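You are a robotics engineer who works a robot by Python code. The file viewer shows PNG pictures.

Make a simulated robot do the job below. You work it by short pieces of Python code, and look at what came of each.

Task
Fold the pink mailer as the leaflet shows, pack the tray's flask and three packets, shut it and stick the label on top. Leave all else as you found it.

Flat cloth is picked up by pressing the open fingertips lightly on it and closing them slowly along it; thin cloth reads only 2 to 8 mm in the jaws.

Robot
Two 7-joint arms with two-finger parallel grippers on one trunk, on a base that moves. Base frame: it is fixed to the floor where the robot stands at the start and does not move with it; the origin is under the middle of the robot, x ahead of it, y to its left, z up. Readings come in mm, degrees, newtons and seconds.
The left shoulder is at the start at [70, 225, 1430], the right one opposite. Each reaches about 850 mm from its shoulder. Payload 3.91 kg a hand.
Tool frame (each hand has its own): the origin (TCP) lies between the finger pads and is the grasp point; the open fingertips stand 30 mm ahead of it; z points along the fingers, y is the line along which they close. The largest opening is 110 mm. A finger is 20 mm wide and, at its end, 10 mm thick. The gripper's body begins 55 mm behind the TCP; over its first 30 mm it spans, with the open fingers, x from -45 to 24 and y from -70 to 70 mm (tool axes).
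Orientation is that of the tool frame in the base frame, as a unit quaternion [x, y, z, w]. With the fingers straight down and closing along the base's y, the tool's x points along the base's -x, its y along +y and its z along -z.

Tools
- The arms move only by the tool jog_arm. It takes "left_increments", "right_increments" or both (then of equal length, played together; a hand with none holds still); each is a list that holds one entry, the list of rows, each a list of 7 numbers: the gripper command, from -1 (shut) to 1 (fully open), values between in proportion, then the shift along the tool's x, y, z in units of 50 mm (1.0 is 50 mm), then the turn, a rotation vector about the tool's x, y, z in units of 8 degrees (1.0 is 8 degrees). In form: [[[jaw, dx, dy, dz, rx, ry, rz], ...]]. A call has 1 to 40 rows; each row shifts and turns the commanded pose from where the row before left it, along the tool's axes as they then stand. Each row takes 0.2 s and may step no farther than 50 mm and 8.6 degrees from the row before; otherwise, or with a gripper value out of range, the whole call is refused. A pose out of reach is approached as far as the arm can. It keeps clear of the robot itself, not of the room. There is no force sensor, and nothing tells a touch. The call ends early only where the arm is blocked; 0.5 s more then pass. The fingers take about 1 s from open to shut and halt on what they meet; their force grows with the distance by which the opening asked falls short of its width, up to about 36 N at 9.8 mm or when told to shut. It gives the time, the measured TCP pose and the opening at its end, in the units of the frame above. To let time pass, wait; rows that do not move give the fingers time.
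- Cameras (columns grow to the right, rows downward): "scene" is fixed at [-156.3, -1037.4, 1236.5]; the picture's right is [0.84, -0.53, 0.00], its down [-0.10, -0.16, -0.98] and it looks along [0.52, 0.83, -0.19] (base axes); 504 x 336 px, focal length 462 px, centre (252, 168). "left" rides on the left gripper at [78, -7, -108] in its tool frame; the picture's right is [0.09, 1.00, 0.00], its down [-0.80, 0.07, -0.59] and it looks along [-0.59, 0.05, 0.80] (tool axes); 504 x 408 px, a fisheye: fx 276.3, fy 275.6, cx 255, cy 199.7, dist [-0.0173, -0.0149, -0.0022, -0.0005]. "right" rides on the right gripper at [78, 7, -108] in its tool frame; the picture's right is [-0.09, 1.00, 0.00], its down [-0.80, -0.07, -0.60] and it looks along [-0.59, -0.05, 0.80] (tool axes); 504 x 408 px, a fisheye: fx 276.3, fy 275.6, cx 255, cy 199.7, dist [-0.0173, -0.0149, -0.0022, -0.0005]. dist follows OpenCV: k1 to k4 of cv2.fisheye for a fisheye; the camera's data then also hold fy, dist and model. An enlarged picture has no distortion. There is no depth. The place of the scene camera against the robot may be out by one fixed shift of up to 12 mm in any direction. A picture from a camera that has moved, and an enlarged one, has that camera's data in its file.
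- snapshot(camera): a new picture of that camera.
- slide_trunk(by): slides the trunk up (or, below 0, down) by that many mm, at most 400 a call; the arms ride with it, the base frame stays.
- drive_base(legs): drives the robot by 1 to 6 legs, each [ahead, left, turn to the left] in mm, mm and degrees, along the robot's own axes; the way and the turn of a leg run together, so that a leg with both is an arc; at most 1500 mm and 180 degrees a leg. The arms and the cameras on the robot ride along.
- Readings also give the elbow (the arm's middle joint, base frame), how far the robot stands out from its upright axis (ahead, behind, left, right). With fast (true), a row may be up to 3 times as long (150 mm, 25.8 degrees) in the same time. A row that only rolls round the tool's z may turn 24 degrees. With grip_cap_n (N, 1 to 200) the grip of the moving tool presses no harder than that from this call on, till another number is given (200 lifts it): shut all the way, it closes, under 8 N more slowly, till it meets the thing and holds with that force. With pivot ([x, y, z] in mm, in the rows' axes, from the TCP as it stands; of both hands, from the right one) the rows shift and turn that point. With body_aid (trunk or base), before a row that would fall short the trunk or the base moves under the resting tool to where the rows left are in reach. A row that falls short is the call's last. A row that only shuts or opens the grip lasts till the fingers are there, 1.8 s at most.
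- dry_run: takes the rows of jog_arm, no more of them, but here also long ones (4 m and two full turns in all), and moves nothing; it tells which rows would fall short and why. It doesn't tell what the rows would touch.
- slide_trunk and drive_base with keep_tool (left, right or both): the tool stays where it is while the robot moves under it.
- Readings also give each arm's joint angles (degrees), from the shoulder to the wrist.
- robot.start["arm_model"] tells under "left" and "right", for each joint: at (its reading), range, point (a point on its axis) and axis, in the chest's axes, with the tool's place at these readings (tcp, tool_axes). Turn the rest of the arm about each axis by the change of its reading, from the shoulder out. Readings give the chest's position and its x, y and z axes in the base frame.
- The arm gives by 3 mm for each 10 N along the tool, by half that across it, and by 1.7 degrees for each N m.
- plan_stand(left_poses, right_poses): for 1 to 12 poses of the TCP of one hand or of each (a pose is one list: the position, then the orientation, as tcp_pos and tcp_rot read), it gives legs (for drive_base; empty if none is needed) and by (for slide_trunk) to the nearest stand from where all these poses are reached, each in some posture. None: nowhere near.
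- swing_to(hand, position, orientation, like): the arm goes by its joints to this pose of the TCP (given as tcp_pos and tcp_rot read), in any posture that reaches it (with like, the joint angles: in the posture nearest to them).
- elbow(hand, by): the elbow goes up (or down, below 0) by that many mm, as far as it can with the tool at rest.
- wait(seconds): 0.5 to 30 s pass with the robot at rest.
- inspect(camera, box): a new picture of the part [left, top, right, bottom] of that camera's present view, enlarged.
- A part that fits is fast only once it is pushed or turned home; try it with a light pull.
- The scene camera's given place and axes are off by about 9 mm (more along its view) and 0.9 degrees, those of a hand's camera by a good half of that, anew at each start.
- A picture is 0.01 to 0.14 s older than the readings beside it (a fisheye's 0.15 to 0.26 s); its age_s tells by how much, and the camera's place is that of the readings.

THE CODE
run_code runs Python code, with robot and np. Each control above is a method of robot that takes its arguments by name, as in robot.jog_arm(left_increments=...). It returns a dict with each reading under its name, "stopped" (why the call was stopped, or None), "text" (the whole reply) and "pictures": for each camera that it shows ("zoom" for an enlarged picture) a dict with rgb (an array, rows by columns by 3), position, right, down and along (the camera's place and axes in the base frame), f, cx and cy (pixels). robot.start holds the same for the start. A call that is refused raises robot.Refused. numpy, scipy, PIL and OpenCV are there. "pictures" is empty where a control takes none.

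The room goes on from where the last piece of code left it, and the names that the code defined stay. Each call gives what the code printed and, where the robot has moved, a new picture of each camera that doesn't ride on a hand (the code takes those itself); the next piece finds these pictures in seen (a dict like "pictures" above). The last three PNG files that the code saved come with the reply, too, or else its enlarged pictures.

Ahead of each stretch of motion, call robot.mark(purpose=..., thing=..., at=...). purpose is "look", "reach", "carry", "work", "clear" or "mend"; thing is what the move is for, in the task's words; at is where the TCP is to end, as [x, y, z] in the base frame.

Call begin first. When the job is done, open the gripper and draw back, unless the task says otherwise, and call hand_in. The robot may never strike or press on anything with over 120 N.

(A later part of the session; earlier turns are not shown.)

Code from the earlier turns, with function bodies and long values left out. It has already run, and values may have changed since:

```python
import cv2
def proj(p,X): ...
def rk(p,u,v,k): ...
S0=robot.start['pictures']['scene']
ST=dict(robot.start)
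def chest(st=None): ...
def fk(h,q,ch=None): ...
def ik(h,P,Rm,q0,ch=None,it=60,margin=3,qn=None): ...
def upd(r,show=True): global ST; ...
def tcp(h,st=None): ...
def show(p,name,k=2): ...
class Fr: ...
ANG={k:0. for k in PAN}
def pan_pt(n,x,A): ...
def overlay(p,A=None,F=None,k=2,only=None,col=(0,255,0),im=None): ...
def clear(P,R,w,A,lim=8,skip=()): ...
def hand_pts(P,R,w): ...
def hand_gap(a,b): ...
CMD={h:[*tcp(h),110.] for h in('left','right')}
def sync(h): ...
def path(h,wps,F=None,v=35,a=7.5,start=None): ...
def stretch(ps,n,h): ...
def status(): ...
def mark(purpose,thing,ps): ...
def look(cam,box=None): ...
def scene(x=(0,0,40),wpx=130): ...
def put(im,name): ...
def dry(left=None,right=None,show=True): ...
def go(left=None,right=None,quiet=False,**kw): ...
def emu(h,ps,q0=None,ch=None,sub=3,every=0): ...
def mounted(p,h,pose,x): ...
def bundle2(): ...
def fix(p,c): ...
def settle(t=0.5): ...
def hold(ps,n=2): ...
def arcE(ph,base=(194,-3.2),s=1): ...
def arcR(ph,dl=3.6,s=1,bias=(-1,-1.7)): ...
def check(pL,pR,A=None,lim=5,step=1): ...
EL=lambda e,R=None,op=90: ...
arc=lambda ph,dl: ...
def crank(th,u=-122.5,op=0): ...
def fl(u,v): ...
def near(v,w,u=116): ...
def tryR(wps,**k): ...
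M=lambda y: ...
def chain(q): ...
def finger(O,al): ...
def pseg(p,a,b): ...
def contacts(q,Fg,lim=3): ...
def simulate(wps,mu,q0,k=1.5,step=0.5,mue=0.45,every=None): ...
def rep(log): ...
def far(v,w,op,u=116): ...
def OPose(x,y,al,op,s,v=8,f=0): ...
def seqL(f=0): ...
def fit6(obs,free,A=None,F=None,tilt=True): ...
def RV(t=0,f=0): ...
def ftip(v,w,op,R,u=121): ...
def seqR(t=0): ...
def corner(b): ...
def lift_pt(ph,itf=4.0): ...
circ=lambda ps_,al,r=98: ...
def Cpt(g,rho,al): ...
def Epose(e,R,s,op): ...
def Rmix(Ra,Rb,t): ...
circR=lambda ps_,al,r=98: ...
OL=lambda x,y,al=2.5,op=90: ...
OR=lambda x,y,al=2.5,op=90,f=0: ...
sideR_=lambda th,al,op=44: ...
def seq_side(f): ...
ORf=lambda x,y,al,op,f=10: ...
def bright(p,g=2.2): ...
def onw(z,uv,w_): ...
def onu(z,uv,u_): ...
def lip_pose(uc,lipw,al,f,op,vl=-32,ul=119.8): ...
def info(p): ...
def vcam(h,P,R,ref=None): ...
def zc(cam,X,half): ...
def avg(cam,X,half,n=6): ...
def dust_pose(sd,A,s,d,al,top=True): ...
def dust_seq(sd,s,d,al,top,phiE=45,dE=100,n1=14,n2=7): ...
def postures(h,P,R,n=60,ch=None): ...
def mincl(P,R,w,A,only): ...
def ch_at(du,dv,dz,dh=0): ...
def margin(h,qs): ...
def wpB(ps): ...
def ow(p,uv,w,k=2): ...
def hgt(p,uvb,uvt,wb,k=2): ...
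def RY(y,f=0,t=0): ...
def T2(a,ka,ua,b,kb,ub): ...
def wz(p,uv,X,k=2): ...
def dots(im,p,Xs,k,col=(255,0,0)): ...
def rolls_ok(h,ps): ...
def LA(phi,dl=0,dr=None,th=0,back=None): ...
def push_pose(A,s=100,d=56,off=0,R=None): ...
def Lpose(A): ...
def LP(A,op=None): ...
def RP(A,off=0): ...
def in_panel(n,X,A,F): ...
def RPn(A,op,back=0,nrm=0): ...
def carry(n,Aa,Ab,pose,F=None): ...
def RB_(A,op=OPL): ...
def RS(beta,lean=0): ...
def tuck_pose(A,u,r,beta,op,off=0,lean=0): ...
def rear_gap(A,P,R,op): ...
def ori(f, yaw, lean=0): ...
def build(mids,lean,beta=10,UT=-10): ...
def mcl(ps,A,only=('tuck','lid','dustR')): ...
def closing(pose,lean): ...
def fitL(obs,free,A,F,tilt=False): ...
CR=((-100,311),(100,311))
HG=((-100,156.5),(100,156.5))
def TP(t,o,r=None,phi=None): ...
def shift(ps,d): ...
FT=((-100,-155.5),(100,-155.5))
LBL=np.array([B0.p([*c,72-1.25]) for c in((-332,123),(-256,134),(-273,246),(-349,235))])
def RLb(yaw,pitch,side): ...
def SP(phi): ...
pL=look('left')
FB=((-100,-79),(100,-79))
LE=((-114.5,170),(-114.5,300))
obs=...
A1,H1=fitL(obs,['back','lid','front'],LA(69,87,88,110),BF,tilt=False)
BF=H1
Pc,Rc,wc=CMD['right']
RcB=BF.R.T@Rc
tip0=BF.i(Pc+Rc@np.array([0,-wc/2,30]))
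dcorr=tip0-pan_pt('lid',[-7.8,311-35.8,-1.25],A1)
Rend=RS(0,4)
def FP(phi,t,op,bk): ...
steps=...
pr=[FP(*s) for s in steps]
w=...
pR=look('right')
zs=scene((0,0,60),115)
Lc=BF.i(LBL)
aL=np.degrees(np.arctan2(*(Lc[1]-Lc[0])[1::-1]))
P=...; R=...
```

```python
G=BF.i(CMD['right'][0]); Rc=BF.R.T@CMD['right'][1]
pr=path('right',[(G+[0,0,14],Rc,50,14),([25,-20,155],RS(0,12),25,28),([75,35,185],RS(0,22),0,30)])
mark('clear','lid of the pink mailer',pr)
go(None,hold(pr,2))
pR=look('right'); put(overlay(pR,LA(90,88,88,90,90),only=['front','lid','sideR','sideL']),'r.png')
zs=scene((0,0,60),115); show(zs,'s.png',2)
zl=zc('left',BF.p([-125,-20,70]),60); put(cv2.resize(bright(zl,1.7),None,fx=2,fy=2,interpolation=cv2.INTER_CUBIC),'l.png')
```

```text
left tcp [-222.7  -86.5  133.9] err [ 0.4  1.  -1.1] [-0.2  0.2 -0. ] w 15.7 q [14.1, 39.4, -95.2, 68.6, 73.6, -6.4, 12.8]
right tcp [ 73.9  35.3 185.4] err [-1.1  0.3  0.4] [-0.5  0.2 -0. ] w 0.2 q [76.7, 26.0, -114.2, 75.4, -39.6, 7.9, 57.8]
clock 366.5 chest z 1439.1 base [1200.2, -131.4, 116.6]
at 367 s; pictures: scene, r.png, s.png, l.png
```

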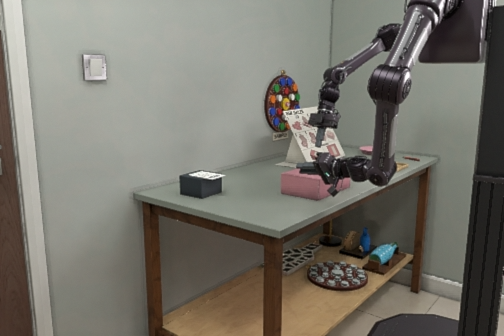

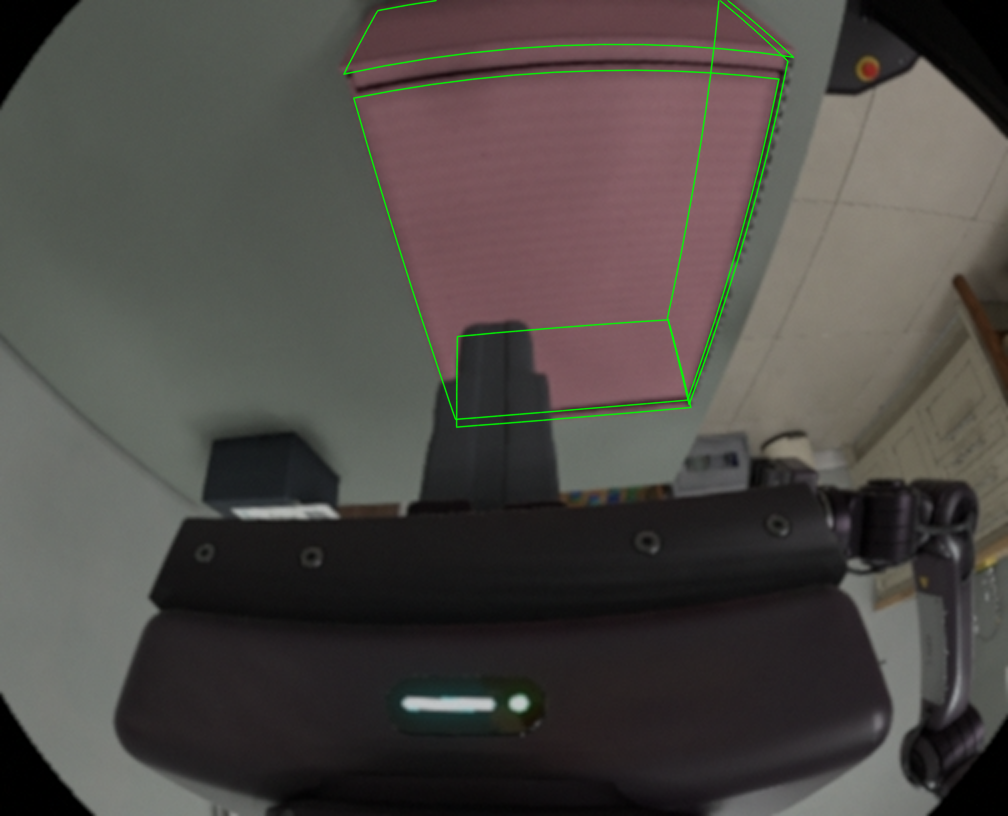

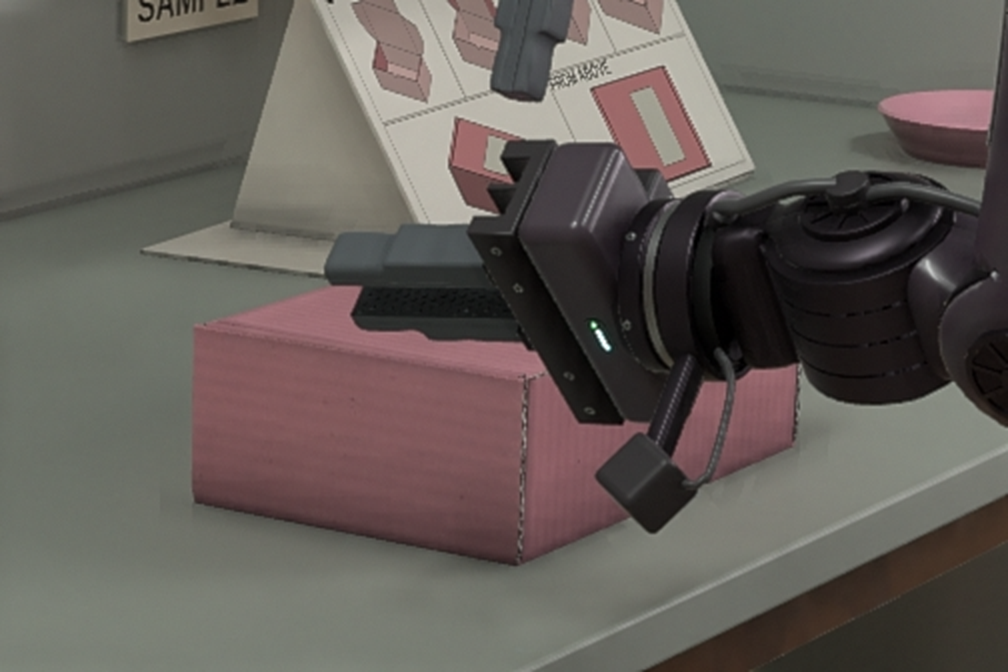

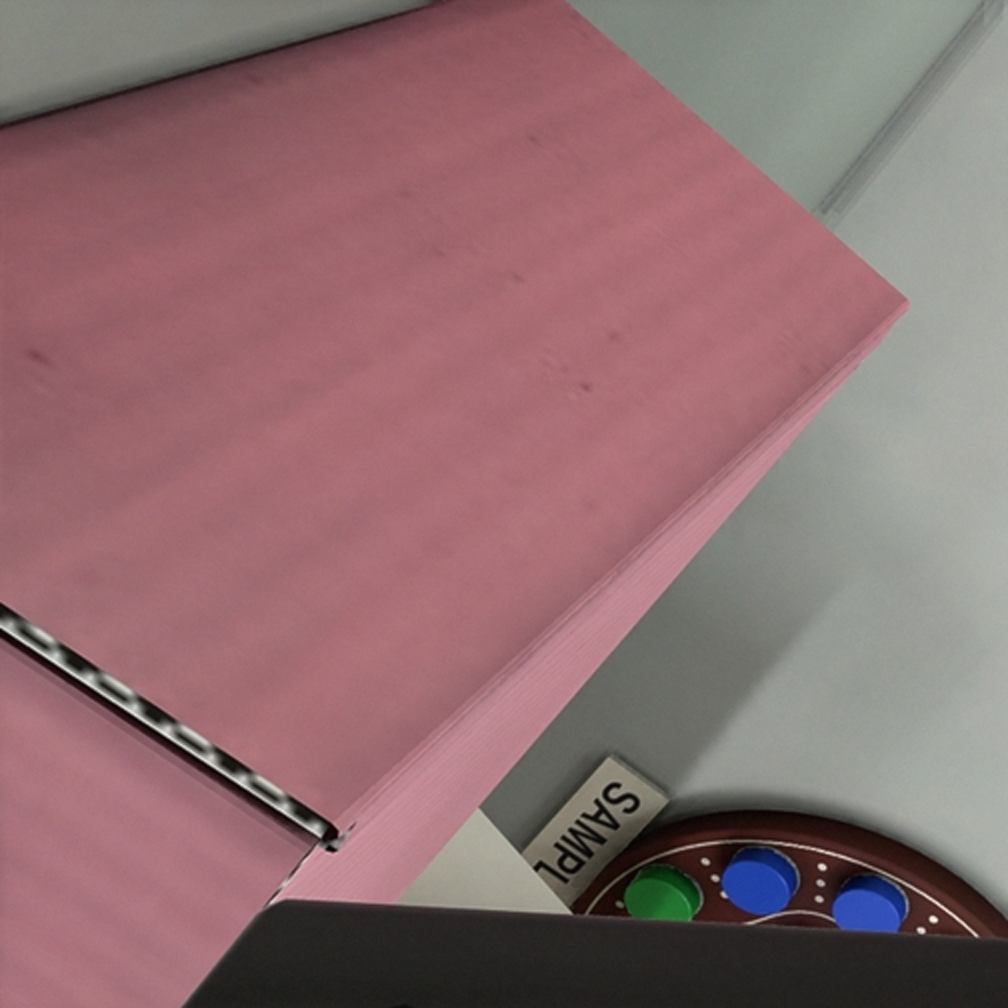

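```python
Lc=BF.i(LBL); Pg=(Lc[0]+Lc[1])/2
robot.mark(purpose='reach',thing='label',at=[float(x) for x in BF.p(Pg).round(1)])
r=upd(robot.slide_trunk(by=-190,keep_tool='both')); print(r['text'][:600])
status()
zlf=scene((560,190,90),40); show(zlf,'s.png',2)
```

```text
clock: 369.9
left_tcp_pos: [790.2, 147.3, 917.3]
left_tcp_rot: [-0.377, 0.646, 0.653, 0.114]
left_grip_width: 15.7
left_joint angles: [23.9, 67.3, -97.2, 118.5, 71.7, -15.9, -7.1]
left_elbow: [707.8, -241.7, 1123.1]
right_tcp_pos: [1027.7, 361.0, 966.3]
right_tcp_rot: [0.966, 0.17, -0.189, 0.037]
right_grip_width: 0.2
right_joint angles: [97.7, 34.8, -106.9, 94.6, -56.4, 14.1, 69.4]
right_elbow: [1396.8, 331.0, 1274.4]
trunk travel left (down, up): [-743.0, 197.0]
robot x, y, heading: [1200.2, -131.4, 116.6]
stands out: [575.0, 265.0, 565.0, 455.0]
chest position: [1200.1, -127.3, 1247.1]
ches
left tcp [-223.2  -84.6  135.3] err [-0.2  2.9  0.3] [-0.1  0.2 -0. ] w 15.7 q [23.9, 67.3, -97.2, 118.5, 71.7, -15.9, -7.1]
right tcp [ 73.3  34.4 184.3] err [-1.7 -0.6 -0.7] [-0.4  0.2 -0.1] w 0.2 q [97.7, 34.8, -106.9, 94.6, -56.4, 14.1, 69.4]
clock 369.9 chest z 1247.1 base [1200.2, -131.4, 116.6]
at 370 s; pictures: scene, s.png
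```

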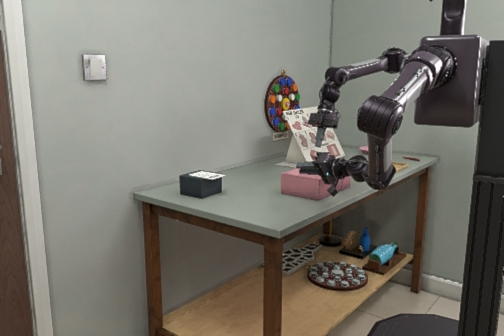

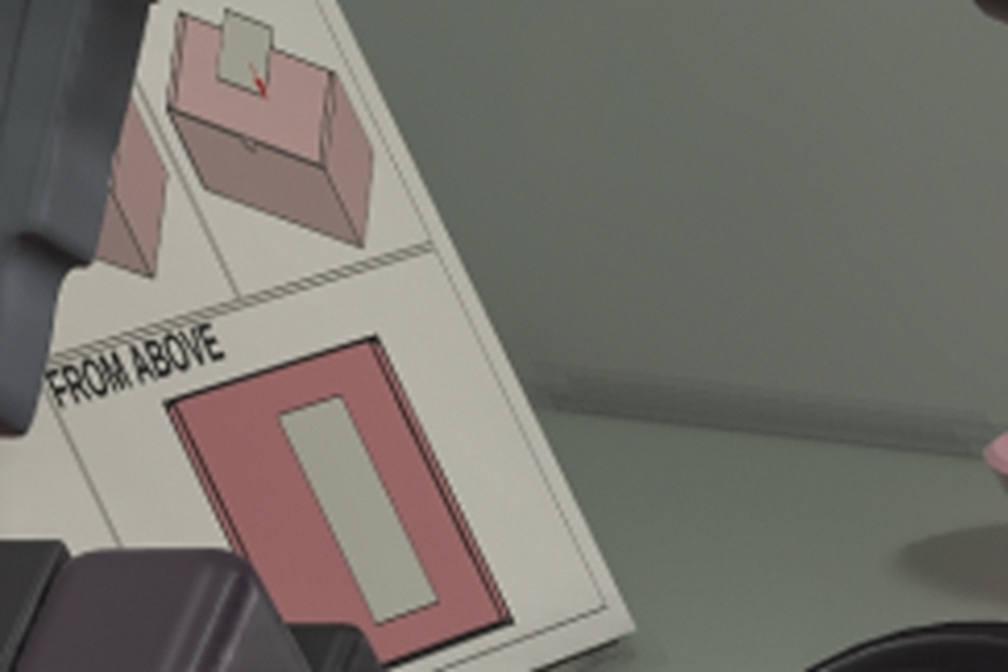

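```python
sync('left'); sync('right')
Rg=RLb(aL,0,-1); Pg=(Lc[0]+Lc[1])/2+[0,0,2]; print(Pg)
pl=path('left',[([-275,40,112],Rmix(BF.R.T@CMD['left'][1],Rg,0.8),22,34),(Pg-62*Rg[:,2]+[0,0,2],Rg,26,30)])
ANG.update(LA(90,88,88,90,90))
print([round(hand_pts(BF.i(P),BF.R.T@R,w)[:,2].min()) for P,R,w in pl])
robot.mark(purpose='reach',thing='label',at=[float(x) for x in BF.p(Pg-15*Rg[:,2]).round(1)])
go(hold(pl,2),None)
pL=look('left'); show(pL,'l.png',2)
u,v=proj(fix(S0,'scene'),LBL.mean(0)); zl=look('scene',[u-25,v-22,u+59,v+34]); show(zl,'s.png',2)
zz=zc('left',BF.p(Pg+[0,15,0]),85); put(cv2.resize(bright(zz,1.5),None,fx=2,fy=2,interpolation=cv2.INTER_CUBIC),'z.png')
```

```text
[-305.94930021  230.2277679    72.75      ]
[60, 62, 59, 54, 49, 42, 35, 28, 21, 14]
left tcp [-300.6  166.6   72.6] err [ 1.6 -1.8 -2.2] [-0.1 -0.3 -0.2] w 26.2 q [40.6, 36.6, -87.0, 54.9, 47.9, -7.5, -14.9]
right tcp [ 73.9  35.3 184.8] err [0.6 0.8 0.5] [-0.1 -0.2  0.1] w 0.2 q [97.6, 34.9, -107.0, 94.7, -56.4, 13.9, 69.5]
clock 372.7 chest z 1248.6 base [1200.2, -131.4, 116.6]
at 373 s; pictures: scene, l.png, s.png, z.png
```

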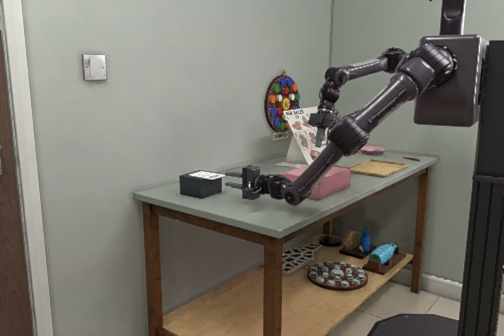

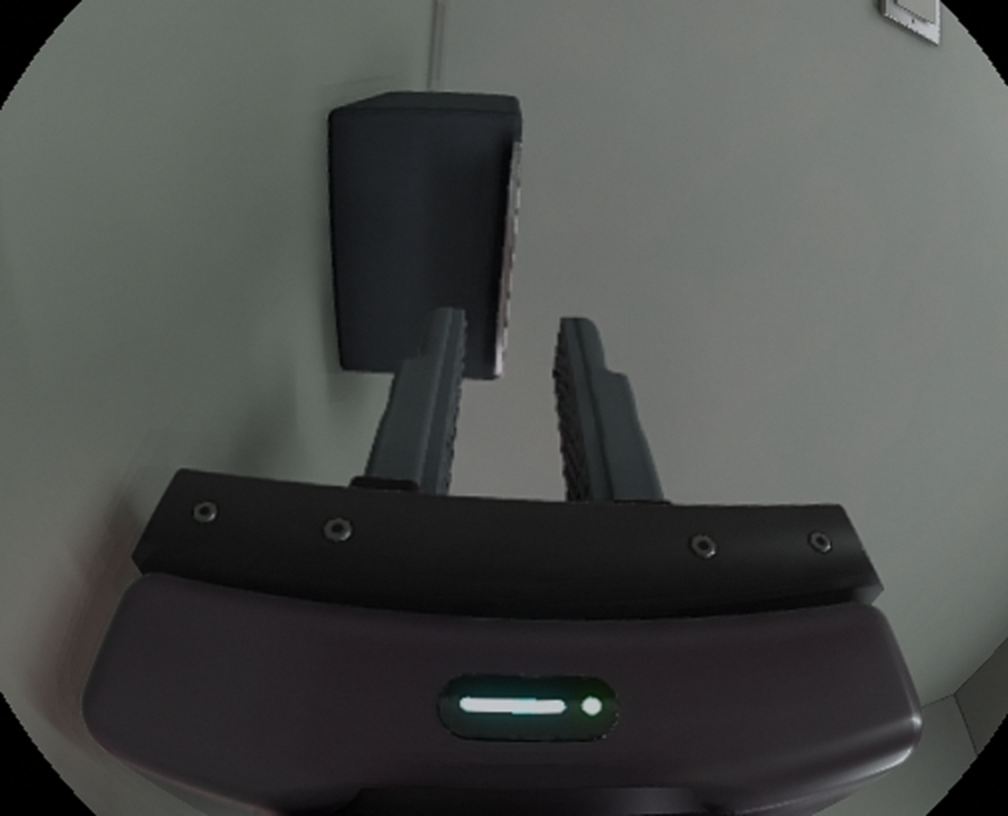

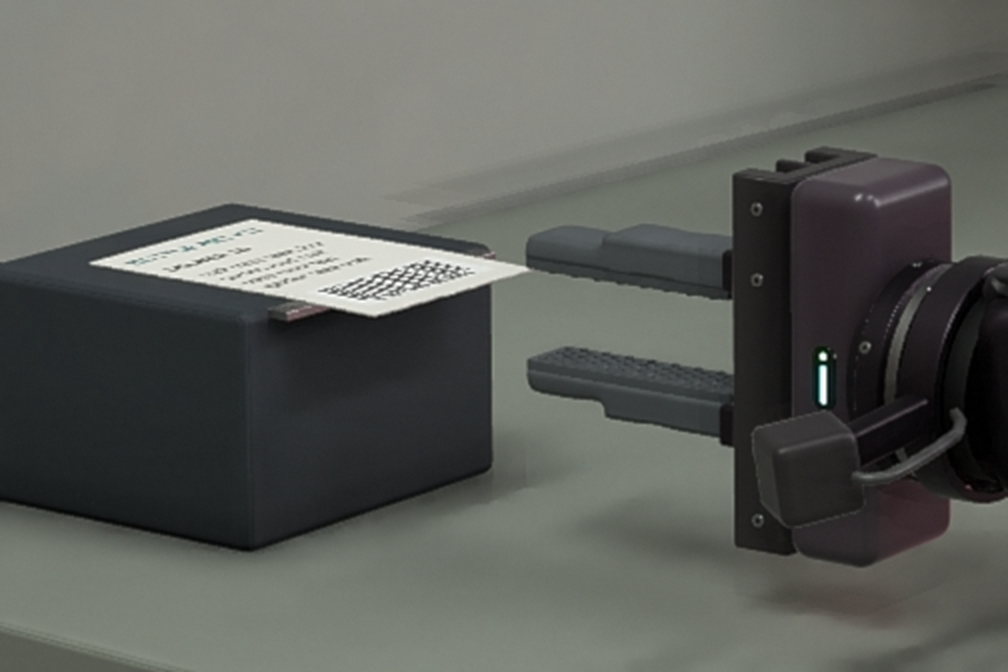

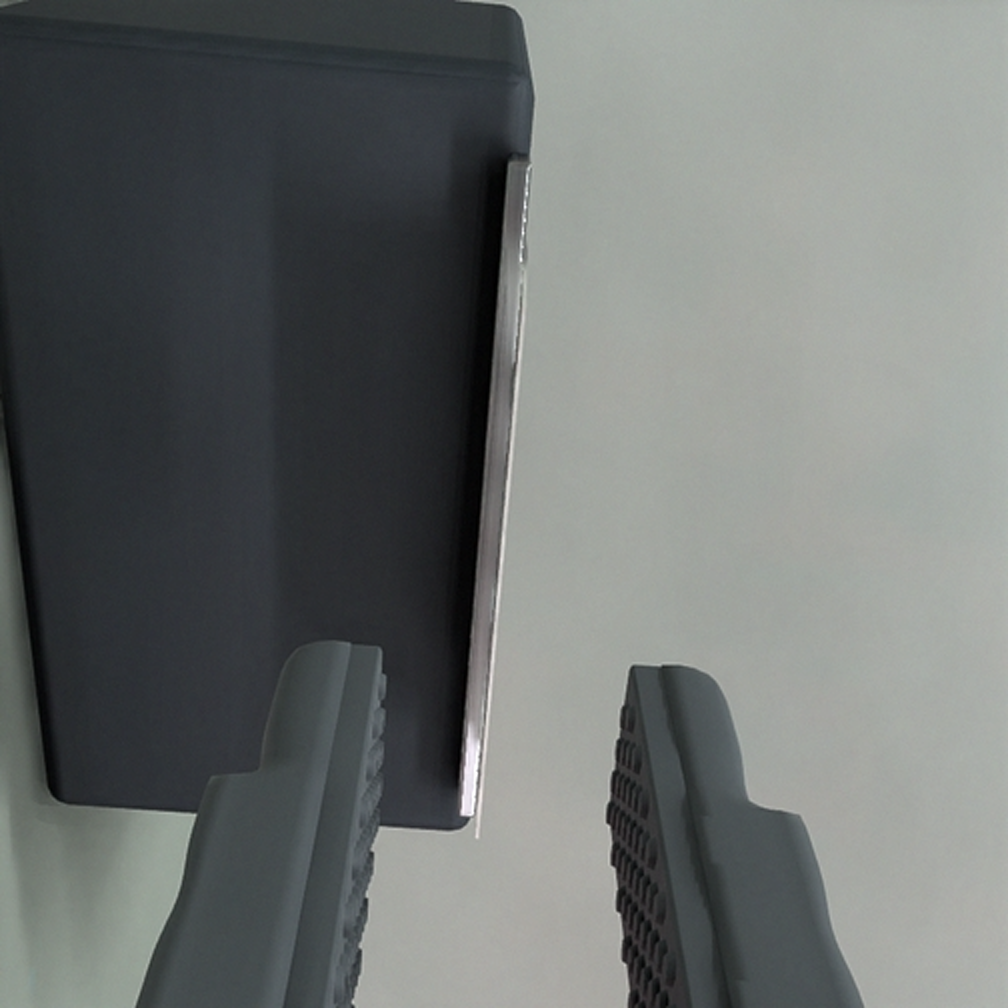

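```python
print('FR',T2(zl,2,(531,270),zz,2,(478,837)),'FL',T2(zl,2,(372,317),zz,2,(529,263)),'barL',T2(zl,2,(287,316),zz,2,(520,160)))
P,R=tcp('left')
for s in(1,-1):
    X=P+R@np.array([10,s*13.1,30]); print(s,BF.i(X).round(1),((proj(zl,X)+.5)*2-.5).round(),((proj(zz,X)+.5)*2-.5).round())
for w_ in(72,73,74): print(w_,[ow(zl,x,w_)[:2] for x in((372,317),(531,270),(248,220),(90,263))])
o,d=rk(zz,478,837,2); print([BF.i(o+d*t).round(1) for t in(190,200,210,220)])
```

```text
FR (array([-265.6,  235. ,   72. ]), array([0.5, 0.5])) FL (array([-347.6,  226.7,   72.6]), array([0.7, 0.7])) barL (array([-355.8,  253.2,   70.9]), array([0.3, 0.3]))
1 [-312.3  196.    85.5] [527. 270.] [626. 663.]
-1 [-312.2  195.9   59.3] [529. 356.] [390. 646.]
72 [array([-343.5,  230.2]), array([-267. ,  234.2]), array([-269.7,  352. ]), array([-344.9,  347.1])]
73 [array([-346.5,  227.3]), array([-270.3,  231.3]), array([-273. ,  348.8]), array([-348. ,  343.9])]
74 [array([-349.6,  224.5]), array([-273.6,  228.5]), array([-276.2,  345.6]), array([-351. ,  340.8])]
[array([-277.8,  213.9,   71.6]), array([-272.7,  222.5,   71.9]), array([-267.6,  231.1,   72.2]), array([-262.5,  239.7,   72.6])]
at 373 s; pictures: none, as the robot has not moved
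```

```python
dE=BF.i(CMD['left'][0])-BF.i(tcp('left')[0]); print(dE)
Rg=RLb(3.5,0,-1); LF=np.array([-305.5,231.7,72.3]); G=LF-17*Rg[:,2]+[0,0,0.6]+0.8*dE
pl=path('left',[(G-18*Rg[:,2],Rg,20,16),(G,Rg,14,9)])
go(hold(pl,2),None)
zz=zc('left',BF.p(LF+[0,10,0]),45); put(cv2.resize(bright(zz,1.5),None,fx=2,fy=2,interpolation=cv2.INTER_CUBIC),'z.png')
u,v=proj(fix(S0,'scene'),LBL.mean(0)); zl=look('scene',[u-25,v-22,u+59,v+34]); show(zl,'s.png',2)
```

```text
[-1.60743877  1.7866509   2.19534072]
left tcp [-304.5  214.4   72.4] err [ 1.3 -1.8 -2.3] [-0.1 -0.4  0.1] w 14.0 q [44.5, 26.9, -86.5, 37.9, 43.7, -2.8, -9.5]
right tcp [ 74.   35.1 184.7] err [0.7 0.7 0.4] [-0.1 -0.2  0.1] w 0.2 q [97.7, 34.9, -106.9, 94.8, -56.4, 13.9, 69.5]
clock 374.5 chest z 1248.3 base [1200.2, -131.4, 116.6]
at 375 s; pictures: scene, z.png, s.png
```

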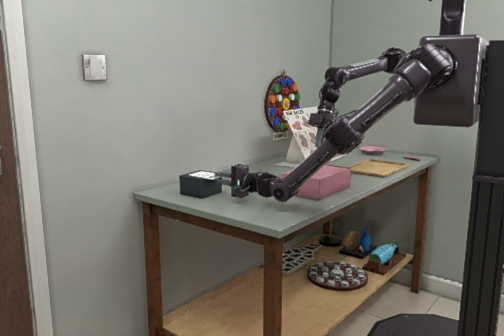

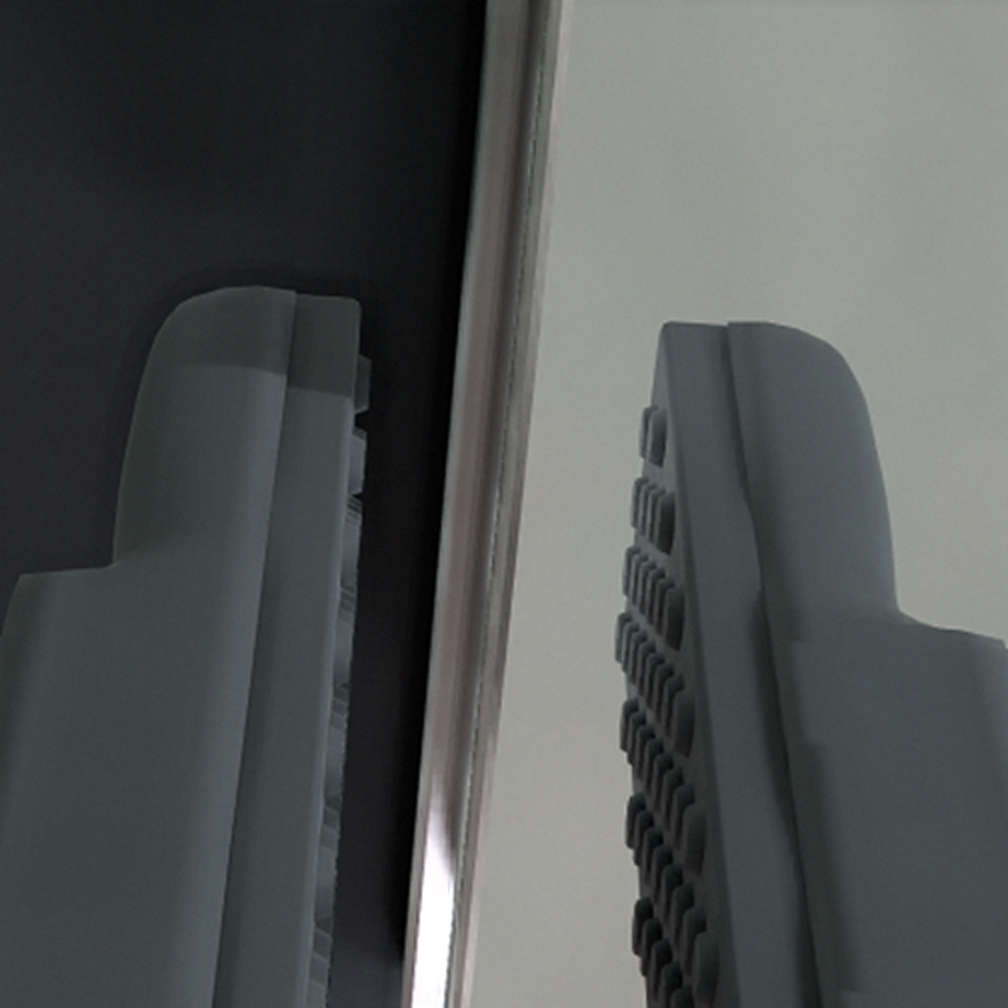

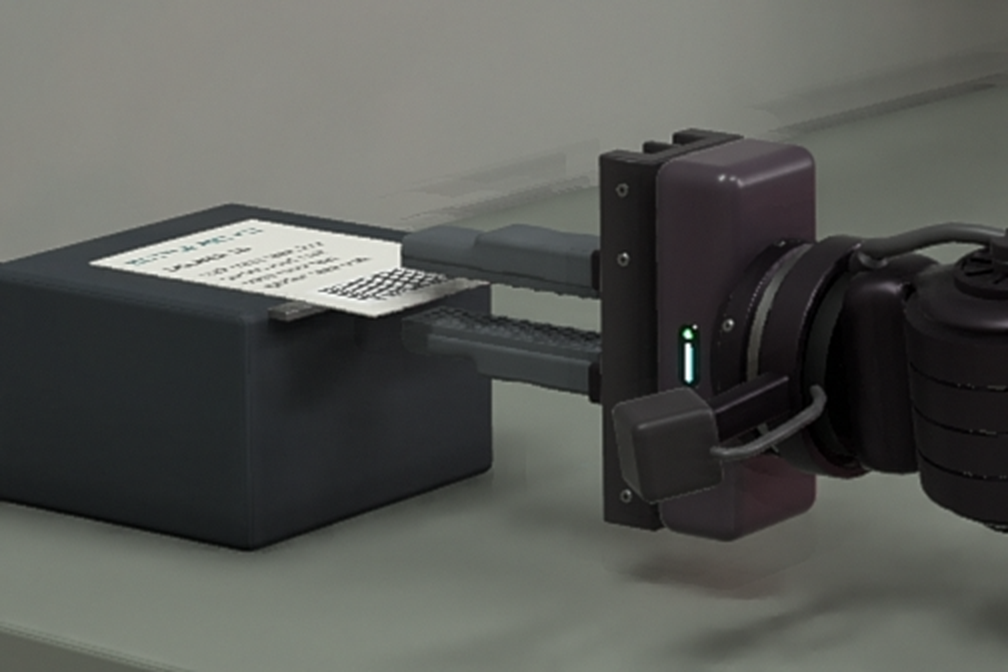

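```python
G=BF.i(CMD['left'][0])+[0,0.5,1.4]
pl=[(*BF.pose(G,Rg),6),(*BF.pose(G,Rg),0),(*BF.pose(G,Rg),0),(*BF.pose(G,Rg),0)]
go(pl,None,quiet=True); print(ST['left_grip_width'])
PG,RG=tcp('left')
pl=path('left',[(G-4*Rg[:,2]+[0,0,3],Rg,0,5),(G-14*Rg[:,2]+[0,0,12],Rg,0,8),(G-28*Rg[:,2]+[4,0,28],Rg,0,12)])
robot.mark(purpose='carry',thing='label',at=[float(x) for x in BF.p([20,-72,103]).round(1)])
go(hold(pl,2),None)
zl=look('scene',[u-25,v-30,u+59,v+26]); show(zl,'s.png',2)
pL=look('left'); show(pL,'l.png',2)
```

```text
0.0
left tcp [-297.7  187.3  102.9] err [ 2.4 -1.4 -1.2] [-0.  -0.2  0.1] w 0.0 q [44.5, 38.3, -87.5, 58.7, 44.9, -10.3, -15.6]
right tcp [ 73.8  35.4 184.6] err [0.6 1.  0.3] [-0.1 -0.2  0.1] w 0.2 q [97.7, 34.9, -106.9, 94.7, -56.4, 13.9, 69.5]
clock 377.2 chest z 1248.3 base [1200.2, -131.4, 116.6]
at 377 s; pictures: scene, s.png, l.png
```

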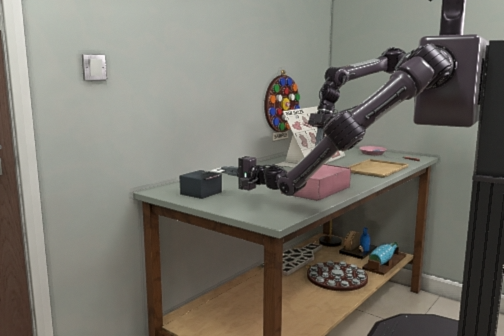

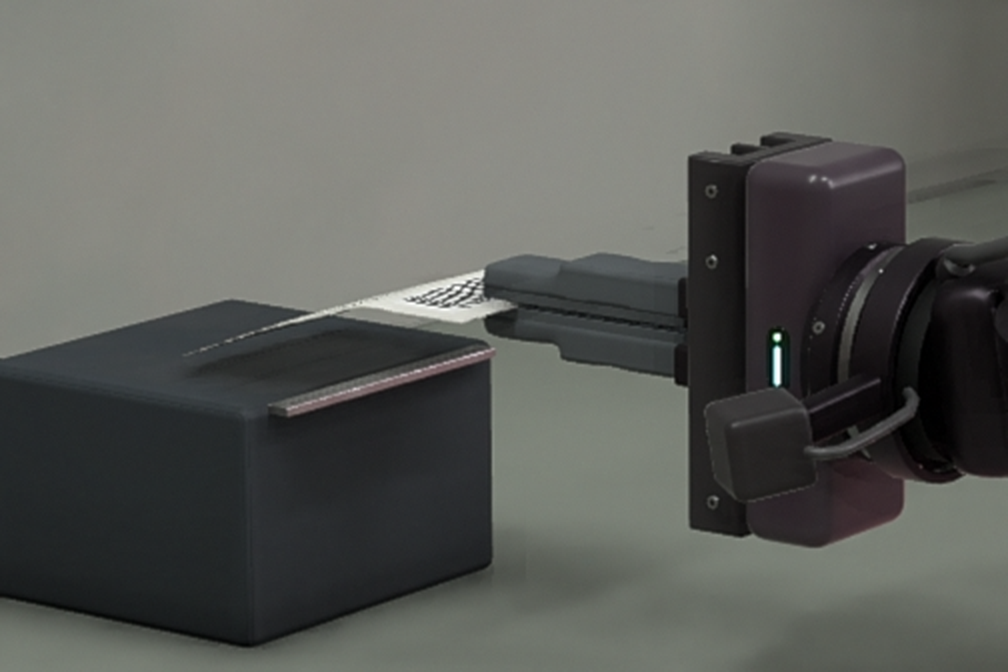

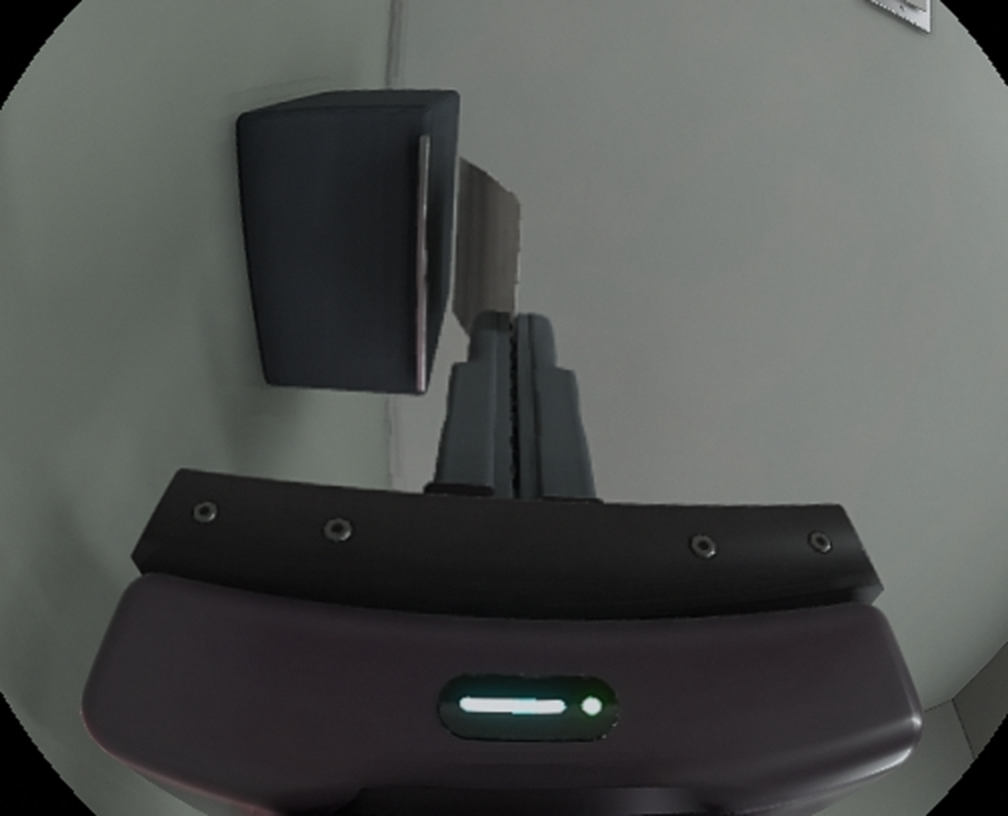

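```python
zlf=scene((585,165,55),30); show(zlf,'s.png',2)
Rp_=RLb(0,2,-1); HV=np.array([20,-76,126.])
pl=path('left',[([-272,90,135],RLb(3,0,-1),0,32),([-195,-25,150],RLb(2,0,-1),0,34),([-75,-72,145],RLb(0,0,-1),0,32),(HV,Rp_,0,25)])
check(pl,None,ANG,lim=20,step=2)
pl2=path('left',[(HV+[0,0,-28],Rp_,0,20),(HV+[0,-45,-28],Rp_,8,20)],start=pl[-1])
dry(pl+pl2,None)
```

```text
0 l [-293.  164.  112.] 0 low 51 {} gap 289
2 l [-279.  115.  127.] 0 low 66 {} gap 281
4 l [-257.   67.  138.] 0 low 77 {} gap 262
6 l [-226.   21.  144.] 0 low 83 {} gap 238
8 l [-195.  -25.  150.] 0 low 89 {} gap 226
10 l [-147.  -44.  148.] 0 low 87 {'sideL/body': 19.4} gap 194
12 l [-99. -63. 146.] 0 low 85 {} gap 153
14 l [-51. -73. 140.] 0 low 80 {} gap 116
16 l [ -4. -75. 131.] 0 low 71 {} gap 86
every row is in reach
at 377 s; pictures: scene, s.png
```

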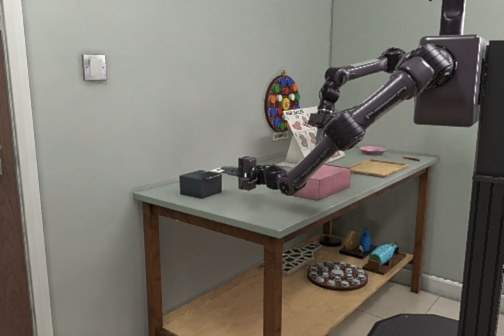

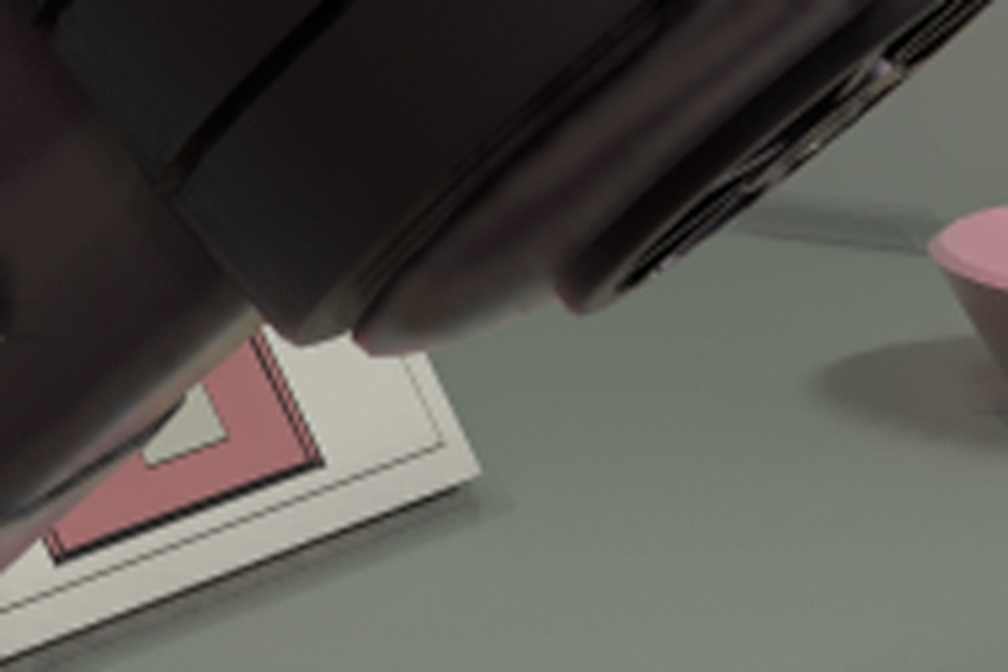

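```python
Hh=cv2.getPerspectiveTransform(np.float32([(166,402),(378,336),(513,624),(312,698)]),np.float32([(-126.25,80.25),(126.25,80.25),(126.25,-80.25),(-126.25,-80.25)]))
lab=cv2.perspectiveTransform(np.float32([[(279,414),(342,394),(438,603),(377,624)]]),Hh)[0]; print(lab.round(1),lab.mean(0).round(1))
robot.mark(purpose='carry',thing='label',at=[float(x) for x in BF.p([20,-76,98]).round(1)])
go(hold(pl,3),None)
pR=look('right'); put(cv2.resize(bright(pR,1.3),None,fx=2,fy=2,interpolation=cv2.INTER_CUBIC),'r.png')
zs=scene((0,0,80),115); show(zs,'s.png',2)
pL=look('left'); show(pL,'l.png',2)
```

```text
[[-17.4  58.3]
 [ 58.6  58.3]
 [ 55.  -56.8]
 [-20.9 -56.3]] [18.8  0.9]
left tcp [ 20.4 -77.5 124.3] err [ 0.4 -1.5 -1.7] [0.  0.1 0.2] w 0.0 q [1.2, 19.3, -76.8, 102.7, 70.5, -5.1, -82.6]
right tcp [ 74.1  35.7 184.2] err [ 0.8  1.3 -0.1] [-0.1 -0.1  0.1] w 0.2 q [97.6, 34.7, -107.0, 94.4, -56.4, 14.1, 69.3]
clock 382.3 chest z 1247.8 base [1200.2, -131.4, 116.6]
at 382 s; pictures: scene, r.png, s.png, l.png
```

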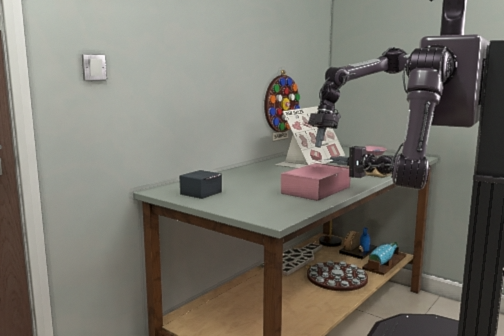

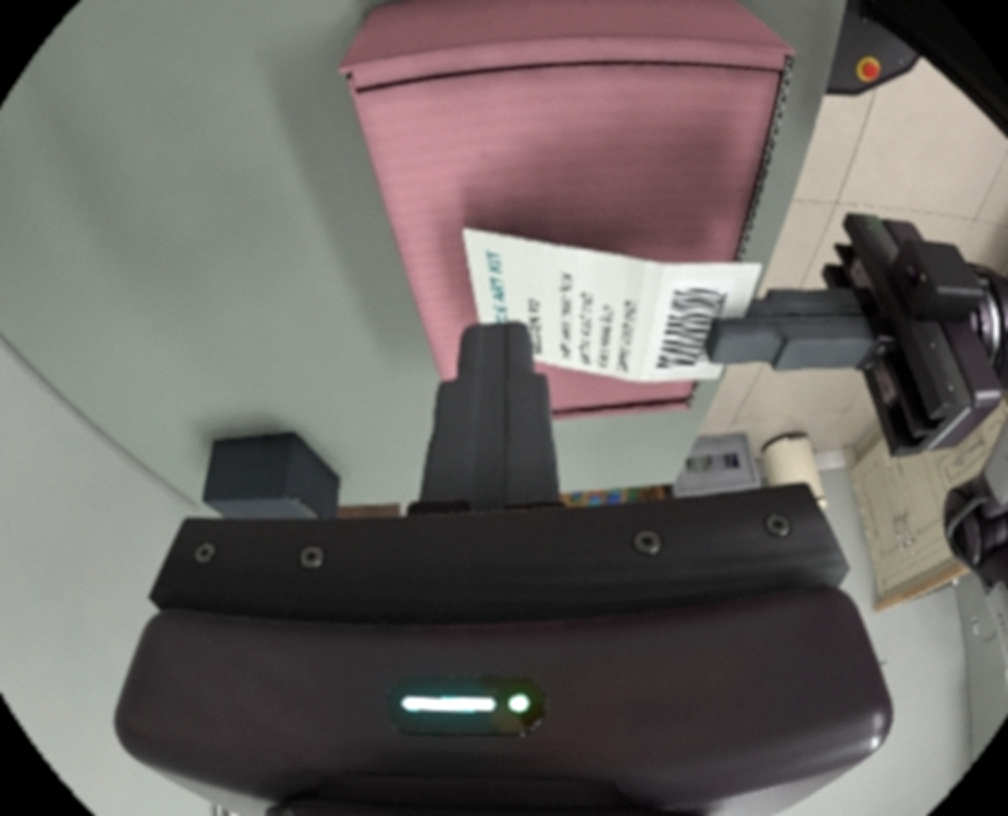

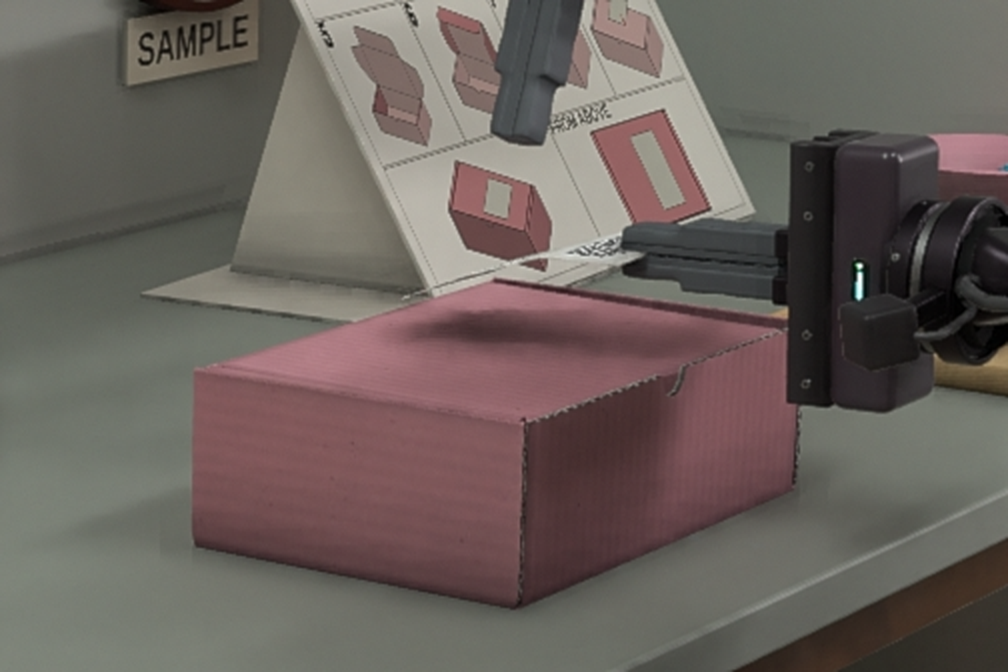

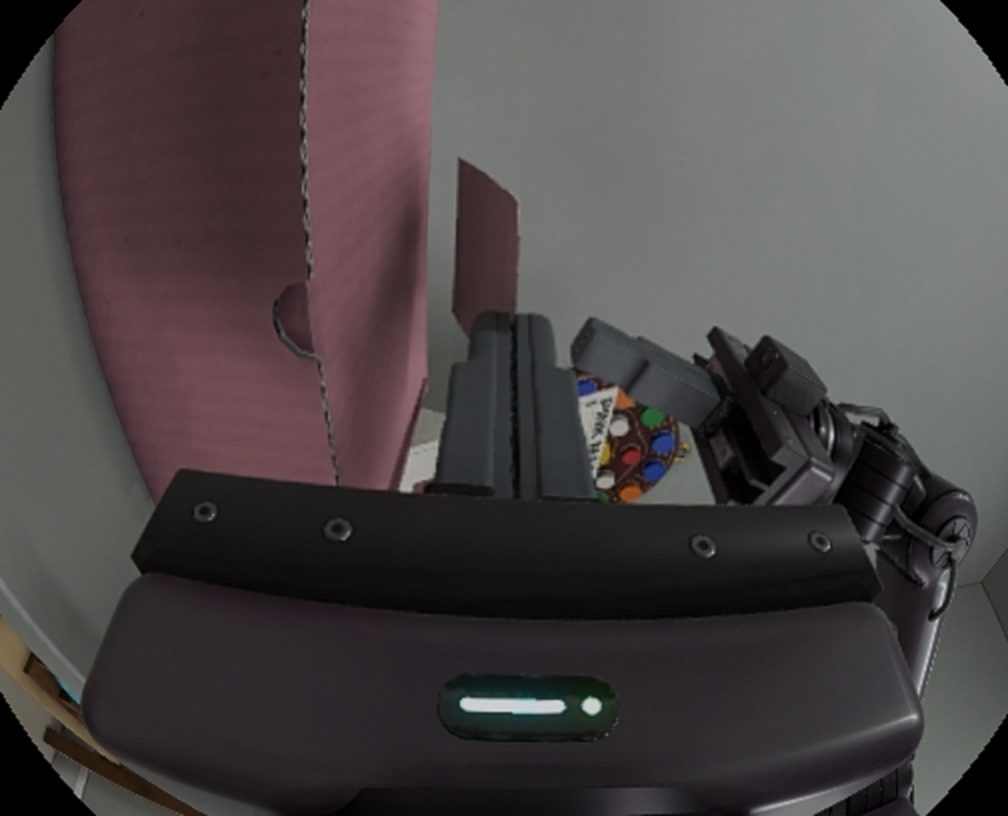

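```python
obs=[(pR,2,'sideR',(202.5,80),(340,70)),(pR,2,'sideR',(202.5,-80),(796,53)),(pR,2,'sideL',(-202.5,-80),(692,407)),(pR,2,'lid',(114.5,156.5),(356,97)),(pR,2,'front',FT,(775,130)),(pR,2,'front',FT,(745,250)),
(zs,2,'sideL',(-125,80),(194,545),.7),(zs,2,'sideL',(-125,-80),(517,607),.7),(zs,2,'sideL',(-202.5,-80),(524,422),.7),(zs,2,'sideL',(-202.5,80),(195,369),.7),(zs,2,'sideR',(125,-80),(795,488),.5),(zs,2,'sideR',(202.5,80),(493,281),.5),
(pL,2,'front',FT,(304,20)),(pL,2,'front',FT,(309,250)),(pL,2,'front',FT,(335,470)),(pL,2,'front',FB,(56,50)),(pL,2,'front',FB,(90,350)),(pL,2,'front',(0,-143.5),(276,320),.6)]
A1,H1=fitL(obs,['back','front'],LA(91,88,88,90,90),BF,tilt=False)
Fq=BF; BF=H1
print('far right',T2(pR,2,(463,229),pL,2,(453,312)),'far left',T2(zs,2,(400,298),pL,2,(460,157)),'hinge left',T2(pR,2,(640,381),pL,2,(518,200)))
for w_ in(122.5,123.5): print(w_,[ow(pR,x,w_) for x in((648,261),(761,264),(640,381),(722,378))])
print(BF.i(tcp('left')[0]).round(1),(BF.R.T@tcp('left')[1]).round(3))
```

```text
{'back': 90.9, 'front': 89.5} [1.4 0.2 0.1 0.  0.  0. ] res [1.3 1.3 1.1 0.5 0.8 0.3 1.1 1.3 1.1 1.5 0.2 0.9 0.5 0.4 0.7 0.4 3.2 0.8]
far right (array([58.5, 47.4, 94.7]), array([0.5, 0.5])) far left (array([-17.9,  46.1,  95.3]), array([0.1, 0.1])) hinge left (array([-18. , -23.4, 121. ]), array([0.5, 0.5]))
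122.5 [array([ 61.8, -17.3, 122.5]), array([ 58.5, -61.5, 122.5]), array([-14.7, -22.7, 122.5]), array([-17.8, -63.7, 122.5])]
123.5 [array([ 62.8, -17. , 123.5]), array([ 59.5, -60.8, 123.5]), array([-13.1, -22.4, 123.5]), array([-16.2, -63. , 123.5])]
[ 18.8 -77.7 124.3] [[-1.     0.002 -0.002]
 [-0.002  0.034  0.999]
 [ 0.002  0.999 -0.034]]
at 382 s; pictures: none, as the robot has not moved
```

```python
Pc,Rc,_=CMD['left']; GB_=BF.i(Pc); RB0=BF.R.T@Rc; Gm=BF.i(tcp('left')[0]); dE=GB_-Gm; print(dE)
H0=np.array([20.3,-21,121.5]); hT=(BF.R.T@tcp('left')[1]).T@(H0-Gm); print(hT)
def LabP(h,pitch,op=0,dv=0):
    R=RLb(0,pitch,-1)@(RLb(0,2,-1).T@RB0)
    Hn=np.array([19.3,57.5-np.sqrt(73**2-min(h,26.5)**2)+dv,77.6+h])
    return (*BF.pose(Hn-R@hT+dE,R),op)
pl=[LabP(37,2,dv=-3),LabP(31,2),LabP(27,2),LabP(23,3),LabP(19,6),LabP(15,10),LabP(11,14),LabP(7.5,18),LabP(4.5,22),LabP(2.3,25),LabP(1.0,26)]
check(pl,None,LA(90.6,88,88,90,90.5),lim=12,step=2)
RPn_=RS(0,22)
def press(u,v,dw,op=0,tilt=0):
    R=RS(tilt,22); w=78.75-(79-v)*0.0155+0.3
    return np.array([u,v,w+dw])-R@np.array([9,0,30]),R,op
pr=path('right',[press(24,33,25)+(30,)]); pr=stretch(pr,len(pl),'right')
print([round(hand_gap((BF.i(a[0]),BF.R.T@a[1],0),(BF.i(b[0]),BF.R.T@b[1],0))) for a,b in zip(pl,pr)],BF.i(pr[-1][0]).round())
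robot.mark(purpose='carry',thing='label',at=[float(x) for x in pl[-1][0].round(1)])
go(hold(pl,2),hold(pr,2))
pR=look('right'); put(cv2.resize(bright(pR,1.2),None,fx=2,fy=2,interpolation=cv2.INTER_CUBIC),'r.png')
zs=scene((15,0,85),70); show(zs,'s.png',2)
pL=look('left'); show(pL,'l.png',2)
```

```text
[-0.35576453  1.4895143   1.74534072]
[-1.58930303 -0.81263583 56.79639446]
0 l [ 17. -69. 119.] 0 low 60 {} gap 74
2 l [ 17. -66. 109.] 0 low 50 {} gap 77
4 l [ 17. -68. 105.] 0 low 50 {} gap 82
6 l [ 17. -68. 105.] 0 low 59 {'lid/tip-1': 10.4} gap 84
8 l [ 17. -66. 106.] 0 low 70 {'lid/tip-1': 7.9} gap 85
10 l [ 17. -65. 106.] 0 low 75 {'lid/tip-1': 6.4} gap 85
[71, 68, 67, 67, 66, 64, 63, 61, 59, 57, 56] [ 27.  33. 135.]
left tcp [ 16.  -66.7 106.1] err [-1.2 -2.   0.1] [-0.2 -0.1 -0.3] w 0.0 q [0.7, 17.9, -69.3, 111.4, 64.5, -34.2, -91.3]
right tcp [ 27.3  34.1 135.9] err [0.4 1.1 1.3] [-0.1  0.   0. ] w 0.2 q [91.2, 26.3, -107.6, 87.7, -52.4, 9.6, 69.9]
clock 385.3 chest z 1247.7 base [1200.2, -131.4, 116.6]
at 385 s; pictures: scene, r.png, s.png, l.png
```

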